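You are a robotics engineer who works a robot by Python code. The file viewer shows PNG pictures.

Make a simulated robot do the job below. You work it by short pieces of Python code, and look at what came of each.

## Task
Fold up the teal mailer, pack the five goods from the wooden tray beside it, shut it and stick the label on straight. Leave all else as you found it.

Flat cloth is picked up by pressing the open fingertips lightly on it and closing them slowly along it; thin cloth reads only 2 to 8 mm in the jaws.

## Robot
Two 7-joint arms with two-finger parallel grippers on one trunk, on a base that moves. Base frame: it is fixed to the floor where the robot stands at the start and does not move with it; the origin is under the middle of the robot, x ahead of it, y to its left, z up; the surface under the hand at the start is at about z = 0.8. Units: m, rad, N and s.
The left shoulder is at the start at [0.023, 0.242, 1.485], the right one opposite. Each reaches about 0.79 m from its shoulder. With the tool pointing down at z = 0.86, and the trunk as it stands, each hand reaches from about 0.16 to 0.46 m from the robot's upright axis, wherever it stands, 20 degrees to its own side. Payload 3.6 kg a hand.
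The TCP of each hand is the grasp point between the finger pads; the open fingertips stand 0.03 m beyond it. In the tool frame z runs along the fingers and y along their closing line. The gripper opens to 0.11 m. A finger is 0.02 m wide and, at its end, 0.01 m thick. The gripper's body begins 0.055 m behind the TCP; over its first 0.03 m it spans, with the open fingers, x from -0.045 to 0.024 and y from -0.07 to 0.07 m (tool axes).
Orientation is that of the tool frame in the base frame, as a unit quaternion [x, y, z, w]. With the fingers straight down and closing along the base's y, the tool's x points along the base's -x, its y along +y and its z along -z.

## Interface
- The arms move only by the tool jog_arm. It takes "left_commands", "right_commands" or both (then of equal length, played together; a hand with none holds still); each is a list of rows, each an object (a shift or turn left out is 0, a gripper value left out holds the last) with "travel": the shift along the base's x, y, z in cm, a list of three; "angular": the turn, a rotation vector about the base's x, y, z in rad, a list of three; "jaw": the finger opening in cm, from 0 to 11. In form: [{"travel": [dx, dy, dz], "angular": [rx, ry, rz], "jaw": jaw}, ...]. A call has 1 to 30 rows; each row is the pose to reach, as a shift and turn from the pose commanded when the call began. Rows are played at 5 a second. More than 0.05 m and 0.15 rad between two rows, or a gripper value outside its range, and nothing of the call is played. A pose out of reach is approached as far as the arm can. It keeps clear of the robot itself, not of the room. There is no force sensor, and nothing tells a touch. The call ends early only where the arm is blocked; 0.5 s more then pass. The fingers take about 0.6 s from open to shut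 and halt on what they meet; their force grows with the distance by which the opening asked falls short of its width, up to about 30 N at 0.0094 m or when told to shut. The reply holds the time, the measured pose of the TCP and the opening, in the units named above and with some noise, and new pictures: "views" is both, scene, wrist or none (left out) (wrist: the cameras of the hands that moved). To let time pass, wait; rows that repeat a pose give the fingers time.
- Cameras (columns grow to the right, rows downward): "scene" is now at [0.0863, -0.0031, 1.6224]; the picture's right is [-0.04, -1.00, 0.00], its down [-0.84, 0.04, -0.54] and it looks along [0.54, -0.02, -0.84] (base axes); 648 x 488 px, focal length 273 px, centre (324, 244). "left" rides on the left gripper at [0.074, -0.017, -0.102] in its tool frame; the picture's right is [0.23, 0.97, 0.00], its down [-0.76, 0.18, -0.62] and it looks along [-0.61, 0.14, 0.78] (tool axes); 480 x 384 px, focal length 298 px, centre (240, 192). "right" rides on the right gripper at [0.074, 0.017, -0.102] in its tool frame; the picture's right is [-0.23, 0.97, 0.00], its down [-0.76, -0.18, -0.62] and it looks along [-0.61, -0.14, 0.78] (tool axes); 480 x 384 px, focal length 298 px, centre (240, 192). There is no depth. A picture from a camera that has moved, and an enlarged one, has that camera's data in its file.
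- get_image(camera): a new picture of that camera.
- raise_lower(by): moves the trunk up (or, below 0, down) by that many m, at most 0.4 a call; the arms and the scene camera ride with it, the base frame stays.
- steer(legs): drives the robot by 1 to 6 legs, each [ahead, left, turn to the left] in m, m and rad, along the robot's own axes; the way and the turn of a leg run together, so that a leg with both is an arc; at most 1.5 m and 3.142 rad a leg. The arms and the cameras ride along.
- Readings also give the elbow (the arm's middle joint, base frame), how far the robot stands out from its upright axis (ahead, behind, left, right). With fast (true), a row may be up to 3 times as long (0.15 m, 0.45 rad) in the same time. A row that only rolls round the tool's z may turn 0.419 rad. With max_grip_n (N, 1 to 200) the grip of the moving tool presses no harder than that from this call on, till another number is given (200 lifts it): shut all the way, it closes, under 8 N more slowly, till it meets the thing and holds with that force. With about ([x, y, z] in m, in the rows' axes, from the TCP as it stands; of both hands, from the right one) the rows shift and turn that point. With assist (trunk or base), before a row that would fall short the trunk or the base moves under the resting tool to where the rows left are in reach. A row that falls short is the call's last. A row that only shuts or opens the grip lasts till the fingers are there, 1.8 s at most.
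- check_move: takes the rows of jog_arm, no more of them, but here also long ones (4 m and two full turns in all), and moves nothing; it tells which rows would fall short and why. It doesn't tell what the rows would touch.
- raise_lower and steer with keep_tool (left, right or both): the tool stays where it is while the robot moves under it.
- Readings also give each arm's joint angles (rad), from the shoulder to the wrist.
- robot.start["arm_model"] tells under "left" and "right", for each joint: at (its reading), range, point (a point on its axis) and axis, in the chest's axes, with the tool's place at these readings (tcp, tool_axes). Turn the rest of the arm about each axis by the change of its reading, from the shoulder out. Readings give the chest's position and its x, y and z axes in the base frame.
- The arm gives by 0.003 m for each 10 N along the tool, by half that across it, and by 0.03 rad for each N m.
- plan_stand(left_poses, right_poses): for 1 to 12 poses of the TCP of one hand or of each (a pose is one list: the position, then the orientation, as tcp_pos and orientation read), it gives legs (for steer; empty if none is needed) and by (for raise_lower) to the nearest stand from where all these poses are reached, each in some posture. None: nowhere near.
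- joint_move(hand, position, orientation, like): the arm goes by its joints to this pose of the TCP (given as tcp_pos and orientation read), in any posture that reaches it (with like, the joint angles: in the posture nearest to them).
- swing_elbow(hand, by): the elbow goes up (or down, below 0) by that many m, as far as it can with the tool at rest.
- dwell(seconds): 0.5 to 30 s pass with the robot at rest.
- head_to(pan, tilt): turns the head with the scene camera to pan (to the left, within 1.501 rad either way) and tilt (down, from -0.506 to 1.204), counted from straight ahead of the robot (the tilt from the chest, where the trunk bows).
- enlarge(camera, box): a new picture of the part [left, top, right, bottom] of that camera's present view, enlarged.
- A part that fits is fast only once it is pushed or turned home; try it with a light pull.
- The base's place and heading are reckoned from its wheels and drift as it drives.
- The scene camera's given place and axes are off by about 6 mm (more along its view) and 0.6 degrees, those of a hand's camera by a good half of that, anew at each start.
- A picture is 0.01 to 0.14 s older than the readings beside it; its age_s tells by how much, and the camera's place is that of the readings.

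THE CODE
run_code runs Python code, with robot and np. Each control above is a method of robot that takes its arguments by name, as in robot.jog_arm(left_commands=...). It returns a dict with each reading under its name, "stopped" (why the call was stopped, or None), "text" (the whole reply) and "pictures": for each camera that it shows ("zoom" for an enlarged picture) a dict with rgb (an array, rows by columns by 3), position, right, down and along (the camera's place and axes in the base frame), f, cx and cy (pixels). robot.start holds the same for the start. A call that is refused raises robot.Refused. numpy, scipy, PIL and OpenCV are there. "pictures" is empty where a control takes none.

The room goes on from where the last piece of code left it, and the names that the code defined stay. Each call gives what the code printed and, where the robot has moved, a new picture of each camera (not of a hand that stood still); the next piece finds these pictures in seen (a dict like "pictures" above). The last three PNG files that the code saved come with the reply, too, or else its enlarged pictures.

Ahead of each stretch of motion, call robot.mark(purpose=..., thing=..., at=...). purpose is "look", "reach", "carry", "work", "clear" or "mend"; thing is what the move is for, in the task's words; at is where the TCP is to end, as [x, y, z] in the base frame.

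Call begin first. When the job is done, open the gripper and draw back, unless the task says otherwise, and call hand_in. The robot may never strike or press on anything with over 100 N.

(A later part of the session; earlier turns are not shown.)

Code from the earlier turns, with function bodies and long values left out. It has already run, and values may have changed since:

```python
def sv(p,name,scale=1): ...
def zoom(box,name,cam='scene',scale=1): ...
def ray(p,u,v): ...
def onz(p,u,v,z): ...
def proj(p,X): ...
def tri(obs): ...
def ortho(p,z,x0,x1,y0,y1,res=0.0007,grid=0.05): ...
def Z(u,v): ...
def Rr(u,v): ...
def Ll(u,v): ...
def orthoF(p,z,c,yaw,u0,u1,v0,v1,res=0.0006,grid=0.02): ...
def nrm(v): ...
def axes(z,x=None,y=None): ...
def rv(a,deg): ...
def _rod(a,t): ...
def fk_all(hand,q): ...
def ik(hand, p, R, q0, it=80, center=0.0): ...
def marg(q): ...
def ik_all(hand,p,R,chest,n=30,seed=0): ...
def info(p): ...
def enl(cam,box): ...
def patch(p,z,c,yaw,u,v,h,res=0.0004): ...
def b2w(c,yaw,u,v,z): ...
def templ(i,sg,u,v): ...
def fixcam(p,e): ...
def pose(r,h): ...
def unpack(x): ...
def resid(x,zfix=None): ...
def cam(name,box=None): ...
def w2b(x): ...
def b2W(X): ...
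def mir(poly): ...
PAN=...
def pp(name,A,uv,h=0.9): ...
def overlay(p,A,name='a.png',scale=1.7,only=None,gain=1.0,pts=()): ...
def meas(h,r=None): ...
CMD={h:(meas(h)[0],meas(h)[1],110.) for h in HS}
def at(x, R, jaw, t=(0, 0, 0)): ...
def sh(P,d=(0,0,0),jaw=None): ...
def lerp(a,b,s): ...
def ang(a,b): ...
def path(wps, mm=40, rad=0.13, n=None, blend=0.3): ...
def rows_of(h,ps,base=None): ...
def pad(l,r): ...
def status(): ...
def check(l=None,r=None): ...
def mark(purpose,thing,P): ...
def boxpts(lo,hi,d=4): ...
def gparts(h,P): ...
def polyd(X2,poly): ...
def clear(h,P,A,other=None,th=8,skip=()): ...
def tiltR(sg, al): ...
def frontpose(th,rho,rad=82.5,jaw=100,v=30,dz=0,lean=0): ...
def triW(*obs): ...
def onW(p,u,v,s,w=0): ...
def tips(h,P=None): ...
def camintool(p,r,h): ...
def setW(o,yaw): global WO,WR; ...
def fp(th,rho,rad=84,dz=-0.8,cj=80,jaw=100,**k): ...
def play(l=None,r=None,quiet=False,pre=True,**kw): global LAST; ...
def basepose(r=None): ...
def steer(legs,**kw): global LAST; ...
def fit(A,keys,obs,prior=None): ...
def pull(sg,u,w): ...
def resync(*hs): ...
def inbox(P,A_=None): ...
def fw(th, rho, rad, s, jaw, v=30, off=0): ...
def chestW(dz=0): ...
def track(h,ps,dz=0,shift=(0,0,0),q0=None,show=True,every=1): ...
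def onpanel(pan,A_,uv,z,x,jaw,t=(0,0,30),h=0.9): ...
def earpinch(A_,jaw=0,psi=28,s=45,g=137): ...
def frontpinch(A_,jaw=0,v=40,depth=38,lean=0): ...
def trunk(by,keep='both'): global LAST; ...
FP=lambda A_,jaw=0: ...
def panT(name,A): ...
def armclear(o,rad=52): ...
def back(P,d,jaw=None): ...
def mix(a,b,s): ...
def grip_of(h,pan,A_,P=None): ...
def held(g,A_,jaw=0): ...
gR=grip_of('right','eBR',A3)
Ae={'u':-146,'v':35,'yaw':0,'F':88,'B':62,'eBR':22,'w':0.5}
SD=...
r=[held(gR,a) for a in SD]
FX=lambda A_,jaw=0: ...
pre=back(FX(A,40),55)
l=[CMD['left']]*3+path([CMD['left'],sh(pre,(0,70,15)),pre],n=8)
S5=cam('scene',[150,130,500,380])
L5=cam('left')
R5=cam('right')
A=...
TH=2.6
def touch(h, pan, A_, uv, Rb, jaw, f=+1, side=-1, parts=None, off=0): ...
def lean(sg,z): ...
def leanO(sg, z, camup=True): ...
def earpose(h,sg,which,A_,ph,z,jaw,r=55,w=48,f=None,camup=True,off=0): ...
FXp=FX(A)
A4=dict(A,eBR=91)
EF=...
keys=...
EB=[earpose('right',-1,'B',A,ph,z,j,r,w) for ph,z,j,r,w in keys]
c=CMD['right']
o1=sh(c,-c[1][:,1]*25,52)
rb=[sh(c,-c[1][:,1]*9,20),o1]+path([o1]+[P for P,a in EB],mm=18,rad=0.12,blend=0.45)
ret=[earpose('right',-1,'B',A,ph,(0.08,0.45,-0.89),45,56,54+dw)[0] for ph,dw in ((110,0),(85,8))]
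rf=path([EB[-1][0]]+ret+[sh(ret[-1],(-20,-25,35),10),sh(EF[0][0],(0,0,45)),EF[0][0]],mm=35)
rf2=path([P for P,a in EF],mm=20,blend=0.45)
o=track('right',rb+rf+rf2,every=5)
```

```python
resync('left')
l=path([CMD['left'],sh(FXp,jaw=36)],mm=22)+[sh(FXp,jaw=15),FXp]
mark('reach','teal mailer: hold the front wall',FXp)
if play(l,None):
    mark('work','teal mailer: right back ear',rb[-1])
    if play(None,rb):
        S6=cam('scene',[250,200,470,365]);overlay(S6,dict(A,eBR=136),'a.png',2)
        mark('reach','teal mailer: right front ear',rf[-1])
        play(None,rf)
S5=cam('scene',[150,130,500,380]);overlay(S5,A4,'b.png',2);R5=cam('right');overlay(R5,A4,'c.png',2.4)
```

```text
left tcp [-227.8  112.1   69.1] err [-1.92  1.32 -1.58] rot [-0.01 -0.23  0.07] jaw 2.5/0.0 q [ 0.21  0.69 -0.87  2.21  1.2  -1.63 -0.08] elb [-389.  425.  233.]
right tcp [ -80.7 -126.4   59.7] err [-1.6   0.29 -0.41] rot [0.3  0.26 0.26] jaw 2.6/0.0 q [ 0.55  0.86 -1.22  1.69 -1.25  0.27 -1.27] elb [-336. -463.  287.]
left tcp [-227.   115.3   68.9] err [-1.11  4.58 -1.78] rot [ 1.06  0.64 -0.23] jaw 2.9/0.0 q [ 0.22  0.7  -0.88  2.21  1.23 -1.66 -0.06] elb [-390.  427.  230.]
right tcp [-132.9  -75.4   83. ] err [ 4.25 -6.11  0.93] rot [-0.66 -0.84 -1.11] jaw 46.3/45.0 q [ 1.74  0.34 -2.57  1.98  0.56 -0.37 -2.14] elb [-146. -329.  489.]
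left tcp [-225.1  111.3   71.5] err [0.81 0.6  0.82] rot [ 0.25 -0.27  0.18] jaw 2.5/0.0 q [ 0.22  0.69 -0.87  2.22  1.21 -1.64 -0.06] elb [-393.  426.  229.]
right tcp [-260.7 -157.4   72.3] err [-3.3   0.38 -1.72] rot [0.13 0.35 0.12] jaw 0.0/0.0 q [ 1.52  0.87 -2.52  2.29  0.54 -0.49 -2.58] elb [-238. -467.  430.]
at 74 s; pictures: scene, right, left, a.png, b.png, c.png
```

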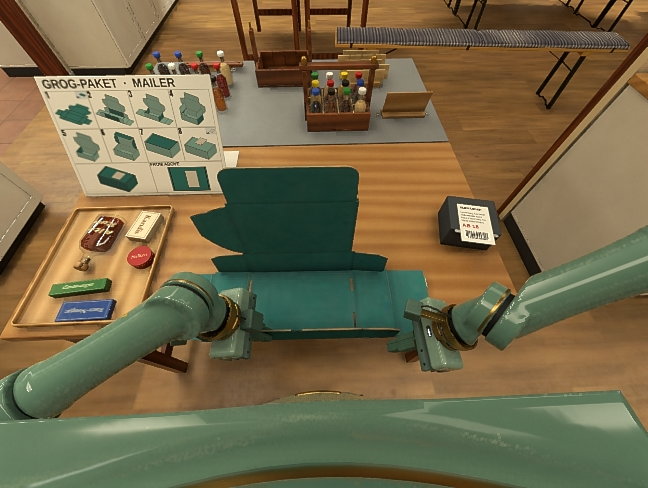

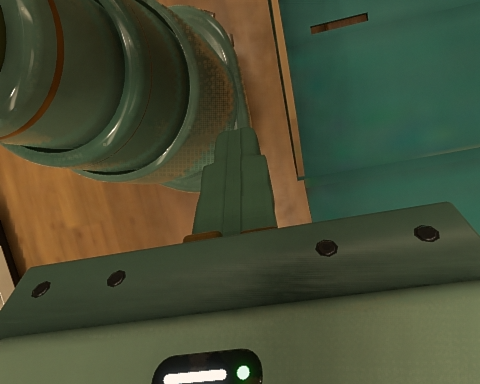

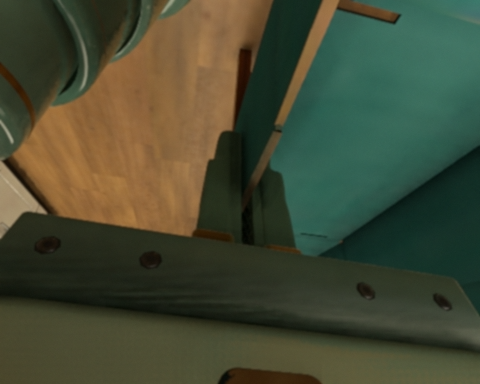

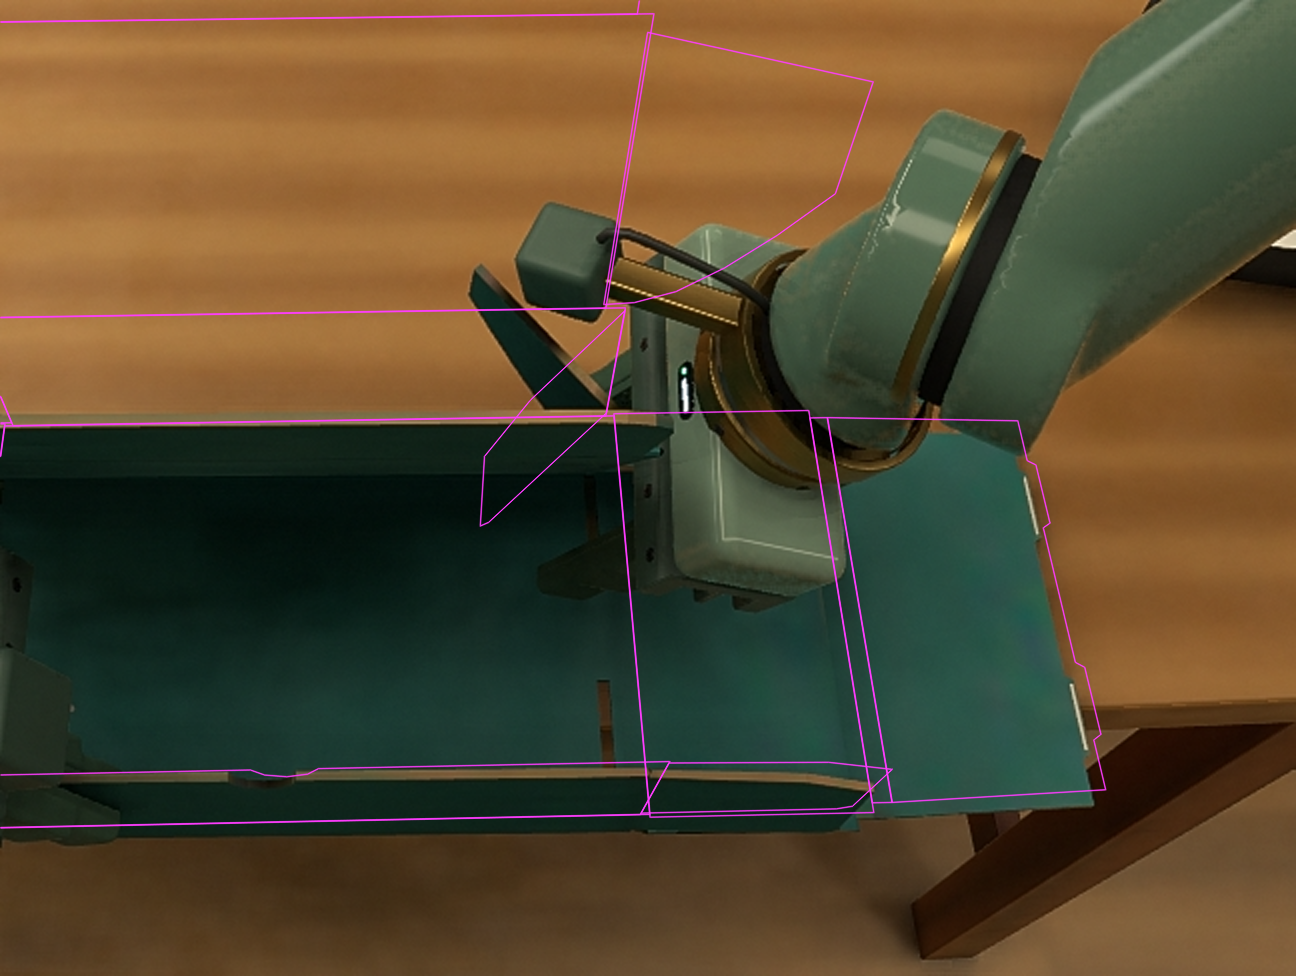

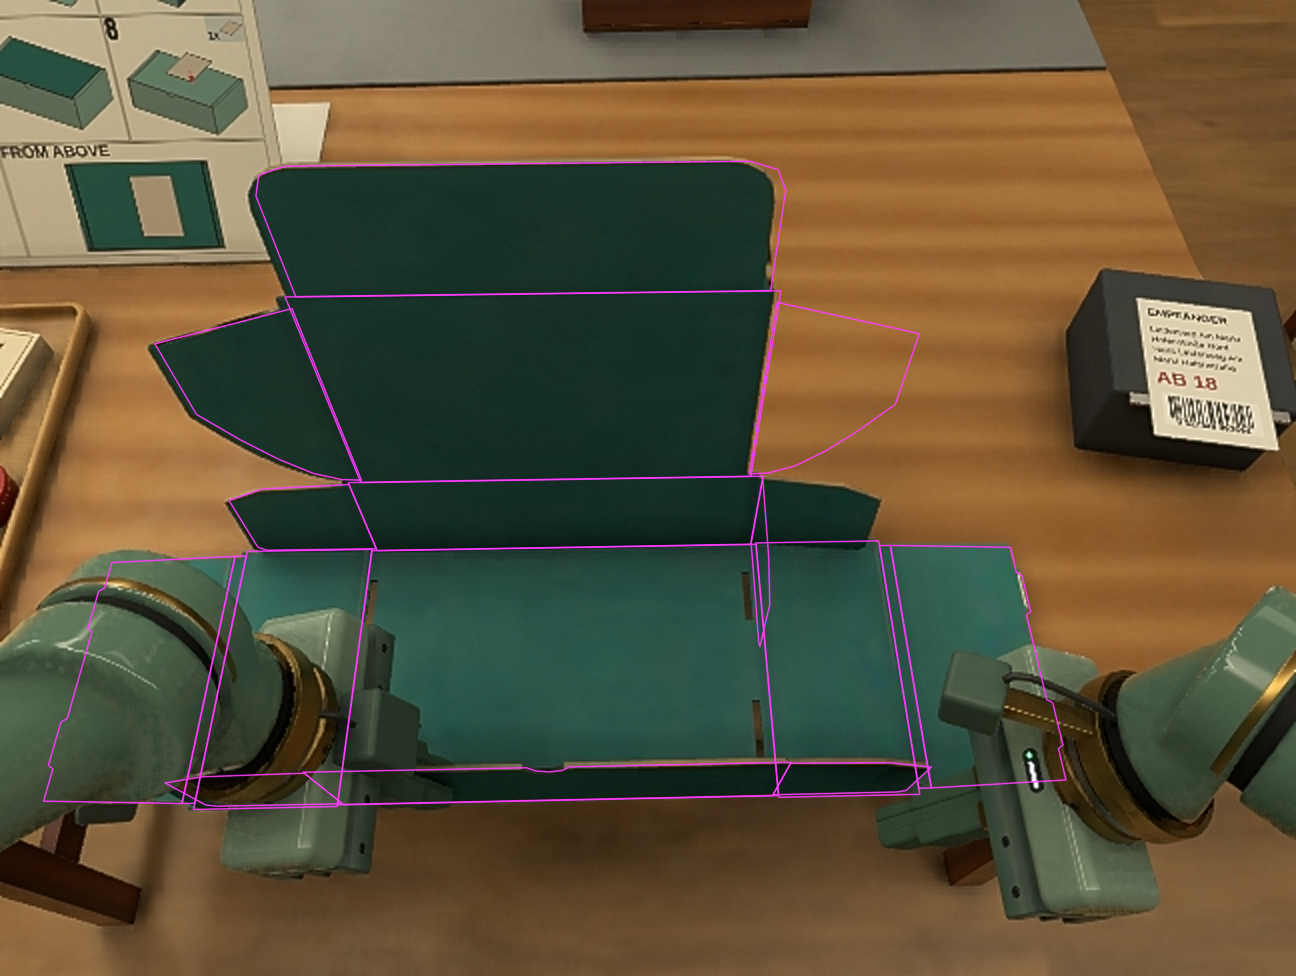

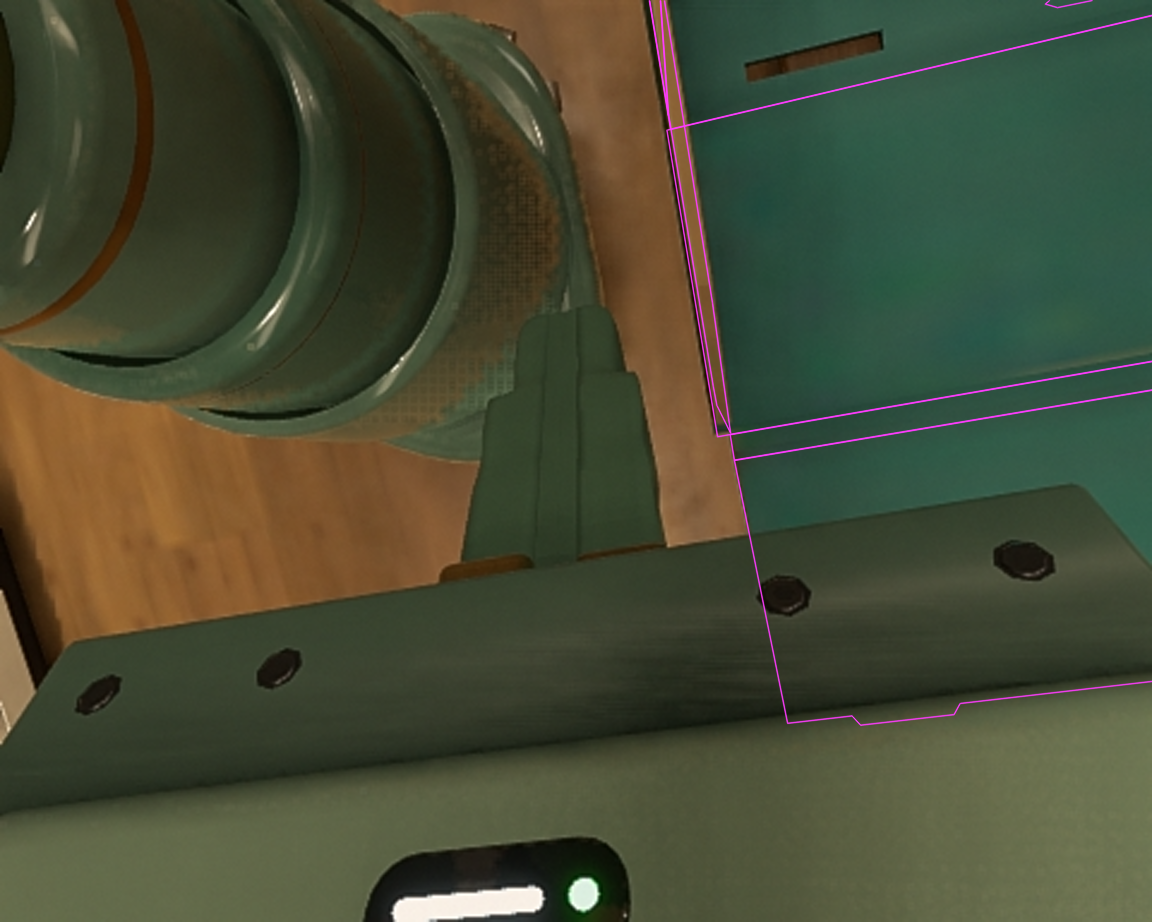

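```python
A=fit(dict(A,eBR=0),['u','v','yaw','F','B','eBR'],[(S5,746,596,2,'base',(43,-122)),(S5,1009,547,2,'iR',(76.5,-298.6)),(S5,928,770,2,'eFR',(-147,-201.5)),(S5,543,768,2,'F',(-160,0)),(S5,150,346,2,'dL',(291.5,190.5)),(S5,880,499,2,'eBR',(147,-201.5)),(S5,225,501,2,'eBL',(147,201.5)),(R5,814,57,2.4,'base',(-43,-122)),(S5,277,299,2,'lid',(323,117.5))])
A['dR']=-85
resync('right')
EF=[earpose('right',-1,'F',A,ph,(0,0.5,-0.87),0,56,48,off=o) for ph,o in ((0,6),(10,0),(28,0),(48,0),(68,0),(88,0),(106,0),(122,0),(137,0))]
rf2=path([CMD['right']]+[P for P,a in EF],mm=16,blend=0.45)
def lowz(ph): 
    al=np.interp(ph,[0,60,136],[50,42,34]);return (0,np.sin(np.radians(al)),-np.cos(np.radians(al)))
A4=dict(A,eFR=91)
EB=[earpose('right',-1,'B',A4,ph,lowz(ph),0,62,13,f=0,off=o) for ph,o in ((0,8),(10,0),(28,0),(48,0),(68,0),(88,0),(106,0),(122,0),(137,0))]
for P,a in EB: print(a['eBR'],P[0].round(),clear('right',P,a,FXp,th=12))
mark('work','teal mailer: right front ear',rf2[-1])
play(None,rf2)
S6=cam('scene',[250,200,470,365]);overlay(S6,dict(A,eFR=137),'a.png',2)
```

```text
{'u': -143.3, 'v': 38.1, 'yaw': -1.4, 'F': 87.5, 'B': 87.0, 'eBR': 4.1} res mm [ 0.7  1.4 -2.   0.4 -1.4 -1.1  0.3  1.1  0.5 -0.   0.4 -0.   0.4  0.1  0.8 -0.5  1.6  0.6]
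0 [ -39. -174.   32.] {'f-|eBR': 8.3, 'f+|table': 4.8, 'f-|table': 4.8}
10 [ -60. -175.   33.] {'f-|eBR': 0.4, 'f+|oR': 6.5, 'f-|oR': 4.3, 'f+|table': 6.1, 'f-|table': 6.1}
28 [ -83. -171.   36.] {'f+|eBR': 9.2, 'f-|eBR': 0.4, 'f+|oR': 5.7, 'f-|oR': 5.7, 'f+|table': 7.5, 'f-|table': 7.5}
48 [-102. -160.   38.] {'f+|eBR': 7.1, 'f-|eBR': 0.4, 'f+|oR': 7.1, 'f-|oR': 7.1, 'f+|table': 8.9, 'f-|table': 8.9}
68 [-118. -142.   39.] {'f+|eBR': 4.1, 'f-|eBR': 0.4, 'f+|oR': 8.3, 'f-|oR': 8.3, 'f+|table': 10.1, 'f-|table': 10.1}
88 [-126. -118.   40.] {'f+|eBR': 0.7, 'f-|eBR': 0.4, 'f+|oR': 9.0, 'f-|oR': 9.0, 'f+|table': 10.8, 'f-|table': 10.8}
106 [-127. -100.   41.] {'f+|base': 9.3, 'f-|base': 9.3, 'f+|eBR': 0.4, 'f-|eBR': 3.2, 'f-|eFR': 9.8, 'f+|oR': 9.4, 'f-|oR': 9.4, 'f+|table': 11.1, 'f-|table': 11.1}
122 [-123.  -83.   41.] {'f+|base': 9.4, 'f-|base': 9.4, 'f+|eBR': 0.4, 'f-|eBR': 5.7, 'f+|table': 11.2, 'f-|table': 11.2}
137 [-116.  -69.   42.] {'f+|base': 9.2, 'f-|base': 9.2, 'body|B': 9.3, 'body|lid': -0.1, 'f+|eBR': 0.4, 'f-|eBR': 7.7, 'body|eBR': 10.7, 'body|eFR': 11.8, 'body|dR': -0.7, 'f+|table': 11.0, 'f-|table': 11.0}
left tcp [-226.8  112.6   70.3] err [-0.91  1.85 -0.38] rot [ 0.08 -0.26  0.33] jaw 2.5/0.0 q [ 0.21  0.69 -0.87  2.21  1.2  -1.63 -0.08] elb [-391.  423.  232.]
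right tcp [-179.5  -69.3   78.3] err [1.94 0.44 1.31] rot [-0.13 -0.22 -0.27] jaw 0.0/0.0 q [ 1.59  0.5  -2.41  2.05  0.78 -0.43 -2.5 ] elb [-164. -371.  442.]
at 77 s; pictures: scene, right, a.png
```

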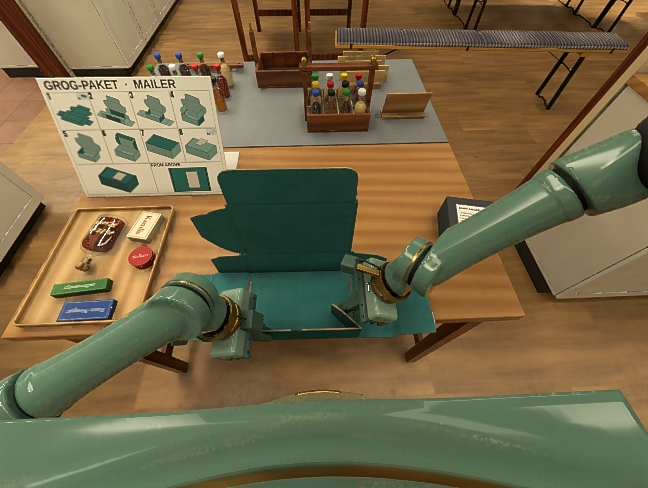

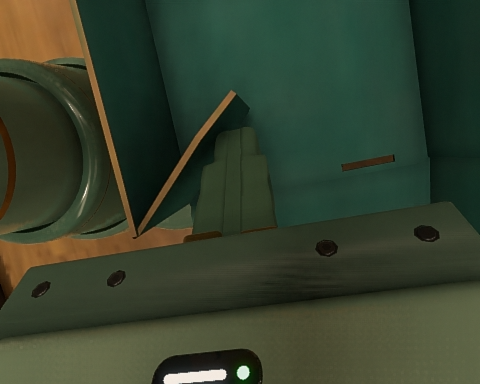

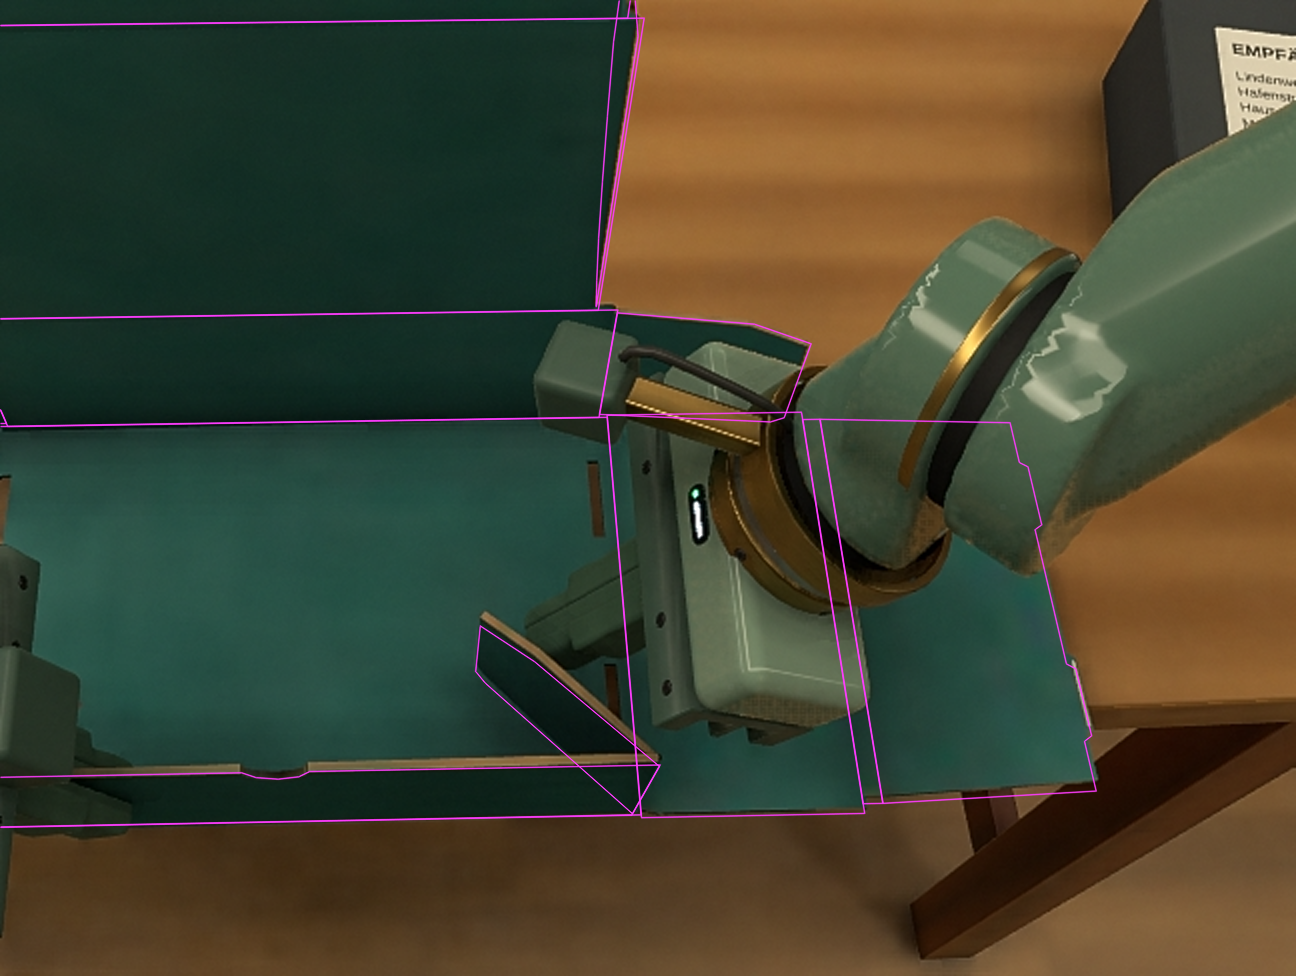

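```python
def backear(h,sg,A_,camup,ph0=4):
    out=[]
    for ph,al,zu,w,o in ((ph0,28,0,10,7),(ph0+8,28,0,10,0),(26,28,0,10,0),(42,28,0,10,0),(58,28,0.03,11,0),(74,28,0.08,18,0),(90,28,0.14,30,0),(106,28,0.2,42,0),(122,28,0.27,47,0),(137,28,0.34,48,0)):
        a=np.radians(al);out.append(earpose(h,sg,'B',A_,ph,(zu,np.sin(a),-np.cos(a)),0,62,w,f=0,camup=camup,off=o))
    return out
EB=backear('right',-1,A4,True)
for P,a in EB: print(a['eBR'],P[0].round(),clear('right',P,a,FXp,th=10))
b=lambda x:panT('base',A)[0]@np.array(x,float)+panT('base',A)[1]
Rz=EB[0][0][1]
tipat=lambda x,R=Rz,j=0:at(b(x),R,j,(0,0,30))
go=path([CMD['right'],tipat((-18,-118,48)),tipat((-5,-160,48)),tipat((60,-226,40)),tipat((100,-224,18)),EB[0][0]],mm=30,blend=0.4)
for P in go: print(P[0].round(),clear('right',P,A4,FXp,th=8))
push=path([P for P,a in EB[:5]],mm=14,blend=0.45)
push2=path([P for P,a in EB[4:]],mm=18,blend=0.45)
print(armclear(track('right',go+push+push2,show=False)));check(None,go+push+push2)
```

```text
4 [ -44. -167.   36.] {'f-|eBR': 7.4, 'f+|table': 5.1, 'f-|table': 5.1}
12 [ -61. -167.   37.] {'f-|eBR': 0.4, 'f+|oR': 5.7, 'f-|oR': 4.1, 'f+|table': 5.9, 'f-|table': 5.9}
26 [ -78. -166.   38.] {'f-|eBR': 0.4, 'f+|oR': 5.0, 'f-|oR': 5.0, 'f+|table': 6.8, 'f-|table': 6.8}
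42 [ -96. -158.   39.] {'f+|eBR': 7.8, 'f-|eBR': 0.4, 'f+|oR': 6.0, 'f-|oR': 6.0, 'f+|table': 7.8, 'f-|table': 7.8}
58 [-111. -147.   41.] {'f+|eBR': 5.8, 'f-|eBR': 0.4, 'f+|oR': 7.7, 'f-|oR': 7.5, 'f+|table': 9.5, 'f-|table': 9.3}
74 [-123. -131.   48.] {'f+|eBR': 3.5, 'f-|eBR': 0.4}
90 [-129. -112.   60.] {'f+|eBR': 1.1, 'f-|eBR': 0.4}
106 [-131.  -95.   72.] {'f+|eBR': 0.4, 'f-|eBR': 2.2, 'f-|eFR': 7.7}
122 [-129.  -79.   77.] {'f+|eBR': 0.4, 'f-|eBR': 4.4, 'f-|eFR': 8.5}
137 [-123.  -64.   77.] {'f+|eBR': 0.4, 'f-|eBR': 6.2}
[-166.  -93.   75.] {'f+|eFR': -0.5, 'f-|eFR': -0.7}
[-157. -119.   74.] {}
[-146. -143.   74.] {}
[-127. -163.   71.] {}
[-108. -183.   69.] {}
[ -89. -200.   65.] {}
[ -66. -203.   53.] {}
[ -48. -193.   43.] {}
[ -44. -167.   36.] {'f-|eBR': 7.5, 'f+|table': 5.1, 'f-|table': 5.1}
['table 178', 'table 178', 'label 164', 'label 153', 'label 141', 'label 128', 'label 110', 'label 100', 'label 106', 'label 109', 'label 112', 'label 116', 'label 120', 'label 125', 'label 129', 'label 142', 'table 156', 'table 164', 'table 171', 'table 174', 'table 171']
check 21 rows: right hand would fall short: row 4, 5, 6, 7, 8, 9, 10, 11, 12, 13, 14, 15 (row 4: joint 3, 7 at its end (1 is at the shoulder); short by 0.028 m and 0.0 rad; another posture of the arm reaches the last pose; with assist the robot looks for a place from which the rows are in reach)
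at 77 s; pictures: scene
```

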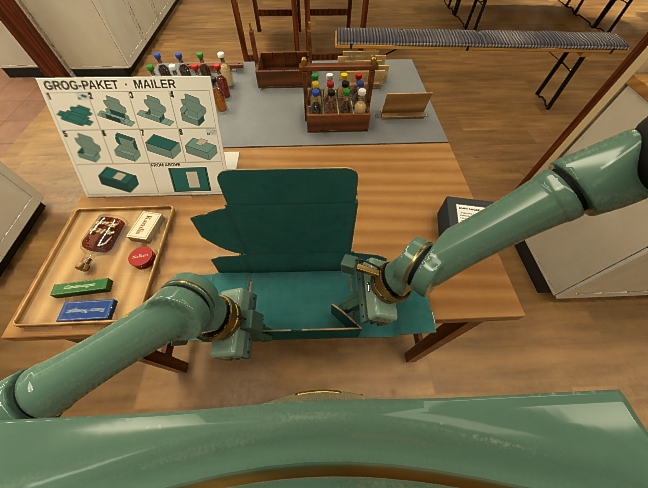

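```python
EB=backear('right',-1,A4,False)
for P,a in EB: print(a['eBR'],P[0].round(),clear('right',P,a,FXp,th=10))
Rz=EB[0][0][1];c=CMD['right']
def rollz(R,d): return R@rv([0,0,1],d)
Rm=rollz(c[1],90);print('cam dir',Rm[:,0].round(2))
go=path([c,tipat((-20,-120,50),c[1]),tipat((-20,-170,60),rollz(c[1],25)),tipat((-15,-215,70),Rm),tipat((30,-235,60),rollz(Rz,-35)),tipat((75,-230,36),rollz(Rz,-8)),tipat((101,-222,18),Rz),EB[0][0]],mm=30,rad=0.145,blend=0.4)
print([clear('right',P,A4,FXp,th=8) for P in go])
push=path([P for P,a in EB[:5]],mm=14,blend=0.45)
push2=path([P for P,a in EB[4:]],mm=18,blend=0.45)
print(armclear(track('right',go+push+push2,every=6)));check(None,go);check(None,go+push+push2)
```

```text
4 [ -44. -167.   36.] {'f+|eBR': 7.4, 'f+|table': 5.1, 'f-|table': 5.1}
12 [ -61. -167.   37.] {'f+|eBR': 0.4, 'f+|oR': 4.1, 'f-|oR': 5.7, 'f+|table': 5.9, 'f-|table': 5.9}
26 [ -78. -166.   38.] {'f+|eBR': 0.4, 'f+|oR': 5.0, 'f-|oR': 5.0, 'f+|table': 6.8, 'f-|table': 6.8}
42 [ -96. -158.   39.] {'f+|eBR': 0.4, 'f-|eBR': 7.8, 'f+|oR': 6.0, 'f-|oR': 6.0, 'f+|table': 7.8, 'f-|table': 7.8}
58 [-111. -147.   41.] {'f+|eBR': 0.4, 'f-|eBR': 5.8, 'f+|oR': 7.5, 'f-|oR': 7.7, 'f+|table': 9.3, 'f-|table': 9.5}
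74 [-123. -131.   48.] {'f+|eBR': 0.4, 'f-|eBR': 3.5}
90 [-129. -112.   60.] {'f+|eBR': 0.4, 'f-|eBR': 1.1}
106 [-131.  -95.   72.] {'f+|eBR': 2.2, 'f-|eBR': 0.4, 'f+|eFR': 7.7}
122 [-129.  -79.   77.] {'f+|eBR': 4.4, 'f-|eBR': 0.4, 'f+|eFR': 8.5}
137 [-123.  -64.   77.] {'f+|eBR': 6.2, 'f-|eBR': 0.4}
cam dir [ 1.   -0.02  0.  ]
[{'f+|eFR': -0.9, 'f-|eFR': -0.9}, {'f+|eFR': 3.0, 'f-|eFR': 1.6}, {}, {}, {}, {}, {}, {}, {}, {}, {}, {}, {}, {}, {}, {}, {}, {}, {}, {}, {}, {}, {}, {'f+|eBR': 7.5, 'f+|table': 5.1, 'f-|table': 5.1}]
0 e0.0 [ 1.65  0.51 -2.51  2.02  0.74 -0.3  -2.52] elb [-165. -378.  461.] wr [-171. -190.  241.] d 369
6 e0.0 [ 1.02  1.02 -1.65  2.06  1.47 -0.86 -2.59] elb [-295. -491.  372.] wr [-169. -258.  255.] d 359
12 e0.0 [ 0.75  1.08 -1.29  2.03  1.59 -1.03 -1.87] elb [-331. -501.  354.] wr [-159. -289.  260.] d 367
18 e0.0 [ 0.71  0.99 -1.16  1.84  1.7  -1.16 -1.11] elb [-320. -485.  334.] wr [-114. -300.  250.] d 410
24 e0.0 [ 0.69  0.69 -1.05  1.51  1.64 -1.25 -0.65] elb [-286. -418.  281.] wr [ -59. -256.  205.] d 477
30 e0.0 [ 0.53  0.75 -1.04  1.84  1.36 -1.2  -0.38] elb [-324. -435.  270.] wr [-135. -223.  214.] d 411
35 e0.0 [ 0.45  0.61 -1.05  2.01  0.87 -1.27  0.01] elb [-333. -396.  236.] wr [-186. -147.  235.] d 370
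['table 177', 'table 180', 'label 182', 'label 178', 'label 175', 'label 173', 'label 172', 'label 171', 'label 169', 'label 168', 'label 167', 'label 165', 'label 161', 'label 157', 'label 152', 'label 147', 'label 142', 'label 137', 'label 129', 'label 118', 'label 107', 'label 94', 'label 81', 'label 88', 'label 90', 'label 93', 'label 98', 'label 104', 'label 113', 'label 123', 'label 142', 'table 156', 'table 164', 'table 171', 'table 174', 'table 171']
check 24 rows: every row is in reach
check 36 rows: every row is in reach
at 77 s; pictures: scene
```

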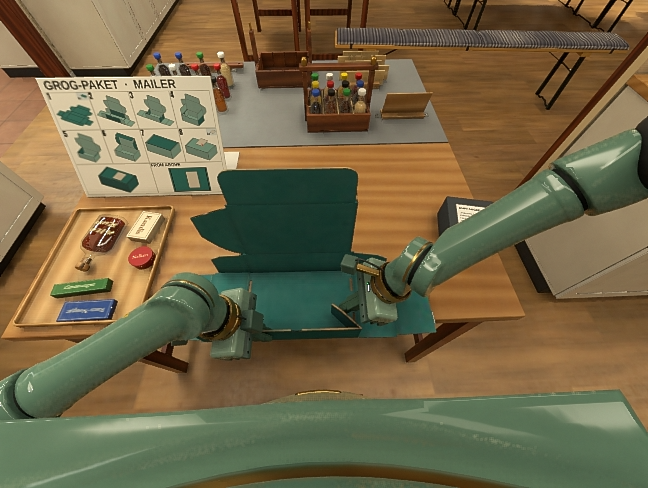

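```python
mark('mend','teal mailer: right back ear',go[-1])
if play(None,go):
    resync('right')
    mark('work','teal mailer: right back ear',push[-1])
    play(None,push)
S6=cam('scene',[200,150,470,365]);overlay(S6,dict(A4,eBR=58),'a.png',2);overlay(cam('right'),dict(A4,eBR=58),'b.png',2.4)
```

```text
left tcp [-227.2  111.5   69.7] err [-1.28  0.75 -0.98] rot [ 0.16 -0.2   0.16] jaw 2.5/0.0 q [ 0.21  0.69 -0.87  2.21  1.2  -1.63 -0.08] elb [-391.  424.  233.]
right tcp [ -42.4 -168.3   37.1] err [ 1.92 -1.16  0.85] rot [0.01 0.23 0.4 ] jaw 0.0/0.0 q [ 1.38  0.65 -2.12  1.45  2.15 -0.6  -0.94] elb [-192. -410.  399.]
left tcp [-227.7  111.6   69.6] err [-1.81  0.83 -1.08] rot [ 0.13  0.01 -0.46] jaw 2.5/0.0 q [ 0.22  0.69 -0.87  2.21  1.21 -1.63 -0.09] elb [-390.  425.  232.]
right tcp [-111.6 -146.5   39.5] err [-0.49  0.29 -1.22] rot [-0.14 -0.19 -0.2 ] jaw 0.0/0.0 q [ 1.41  0.72 -2.22  1.77  1.5  -0.45 -0.35] elb [-203. -428.  406.]
at 84 s; pictures: scene, right, a.png, b.png
```

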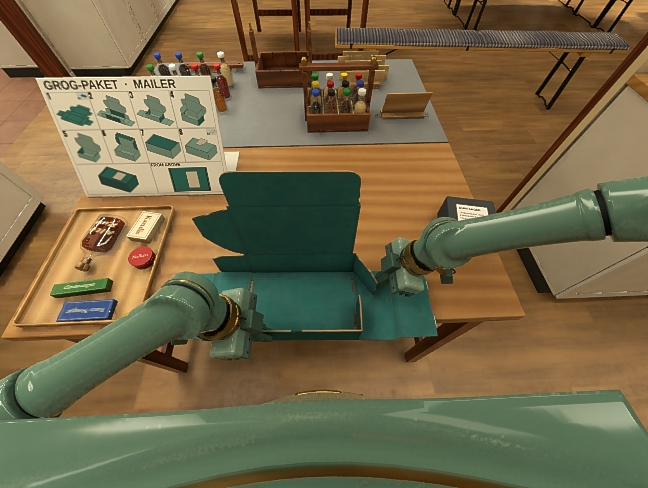

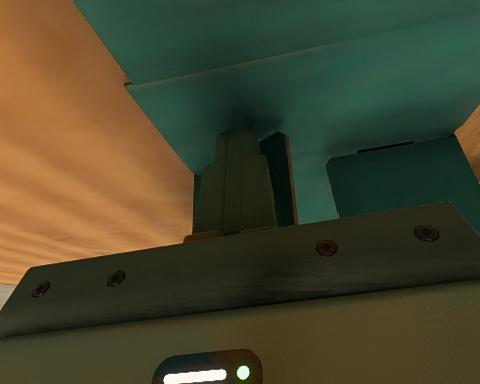

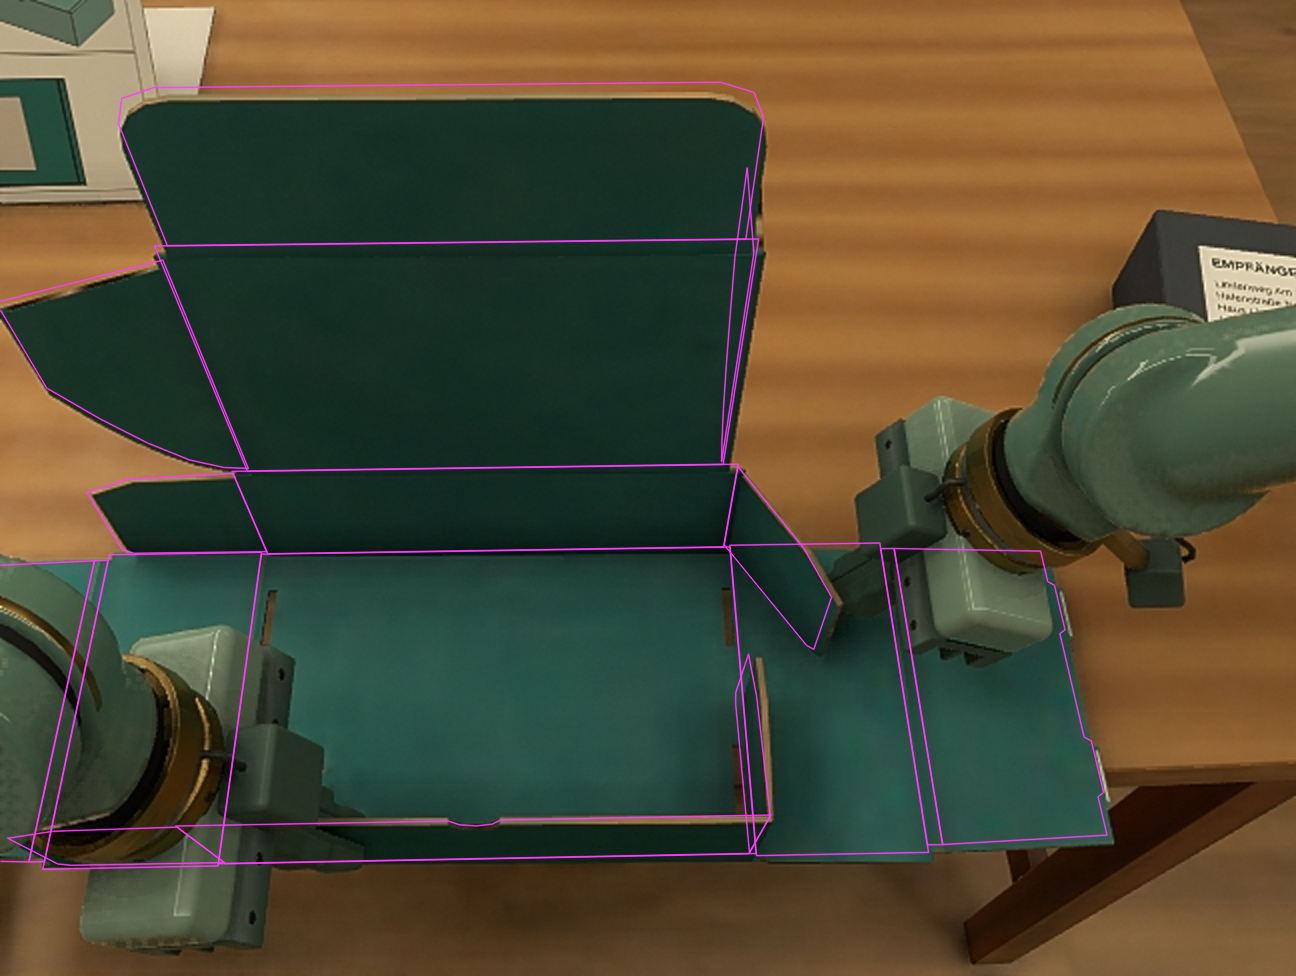

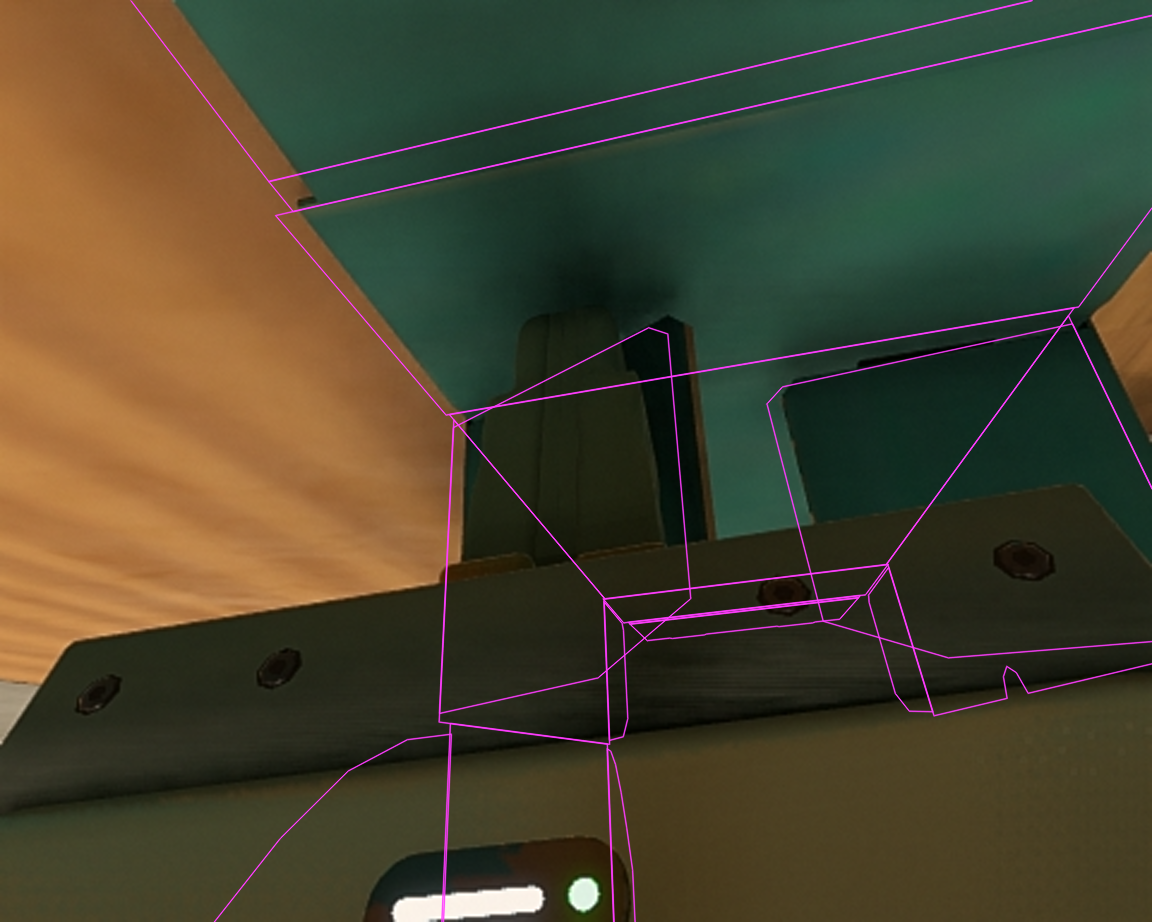

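```python
A['eFR']=87;A4=dict(A)
last=earpose('right',-1,'B',A,141,(0.36,np.sin(np.radians(28)),-np.cos(np.radians(28))),0,62,48,f=0,camup=False)[0]
push2=path([CMD['right']]+[P for P,a in EB[5:-1]]+[last],mm=18,blend=0.45)
mark('work','teal mailer: right back ear',push2[-1])
play(None,push2)
S6=cam('scene',[200,150,470,365]);overlay(S6,dict(A,eBR=139),'a.png',2);R6=cam('right');overlay(R6,dict(A,eBR=139),'b.png',2.4)
```

```text
left tcp [-227.1  111.9   69.6] err [-1.17  1.18 -1.08] rot [ 0.16 -0.3   0.51] jaw 2.5/0.0 q [ 0.21  0.69 -0.87  2.21  1.19 -1.63 -0.08] elb [-391.  428.  234.]
right tcp [-119.5  -60.2   76.9] err [0.78 0.48 0.58] rot [ 0.01 -0.05 -0.34] jaw 0.0/0.0 q [ 1.1   0.66 -1.83  2.01  0.69 -0.96  0.57] elb [-224. -411.  339.]
at 85 s; pictures: scene, right, a.png, b.png
```

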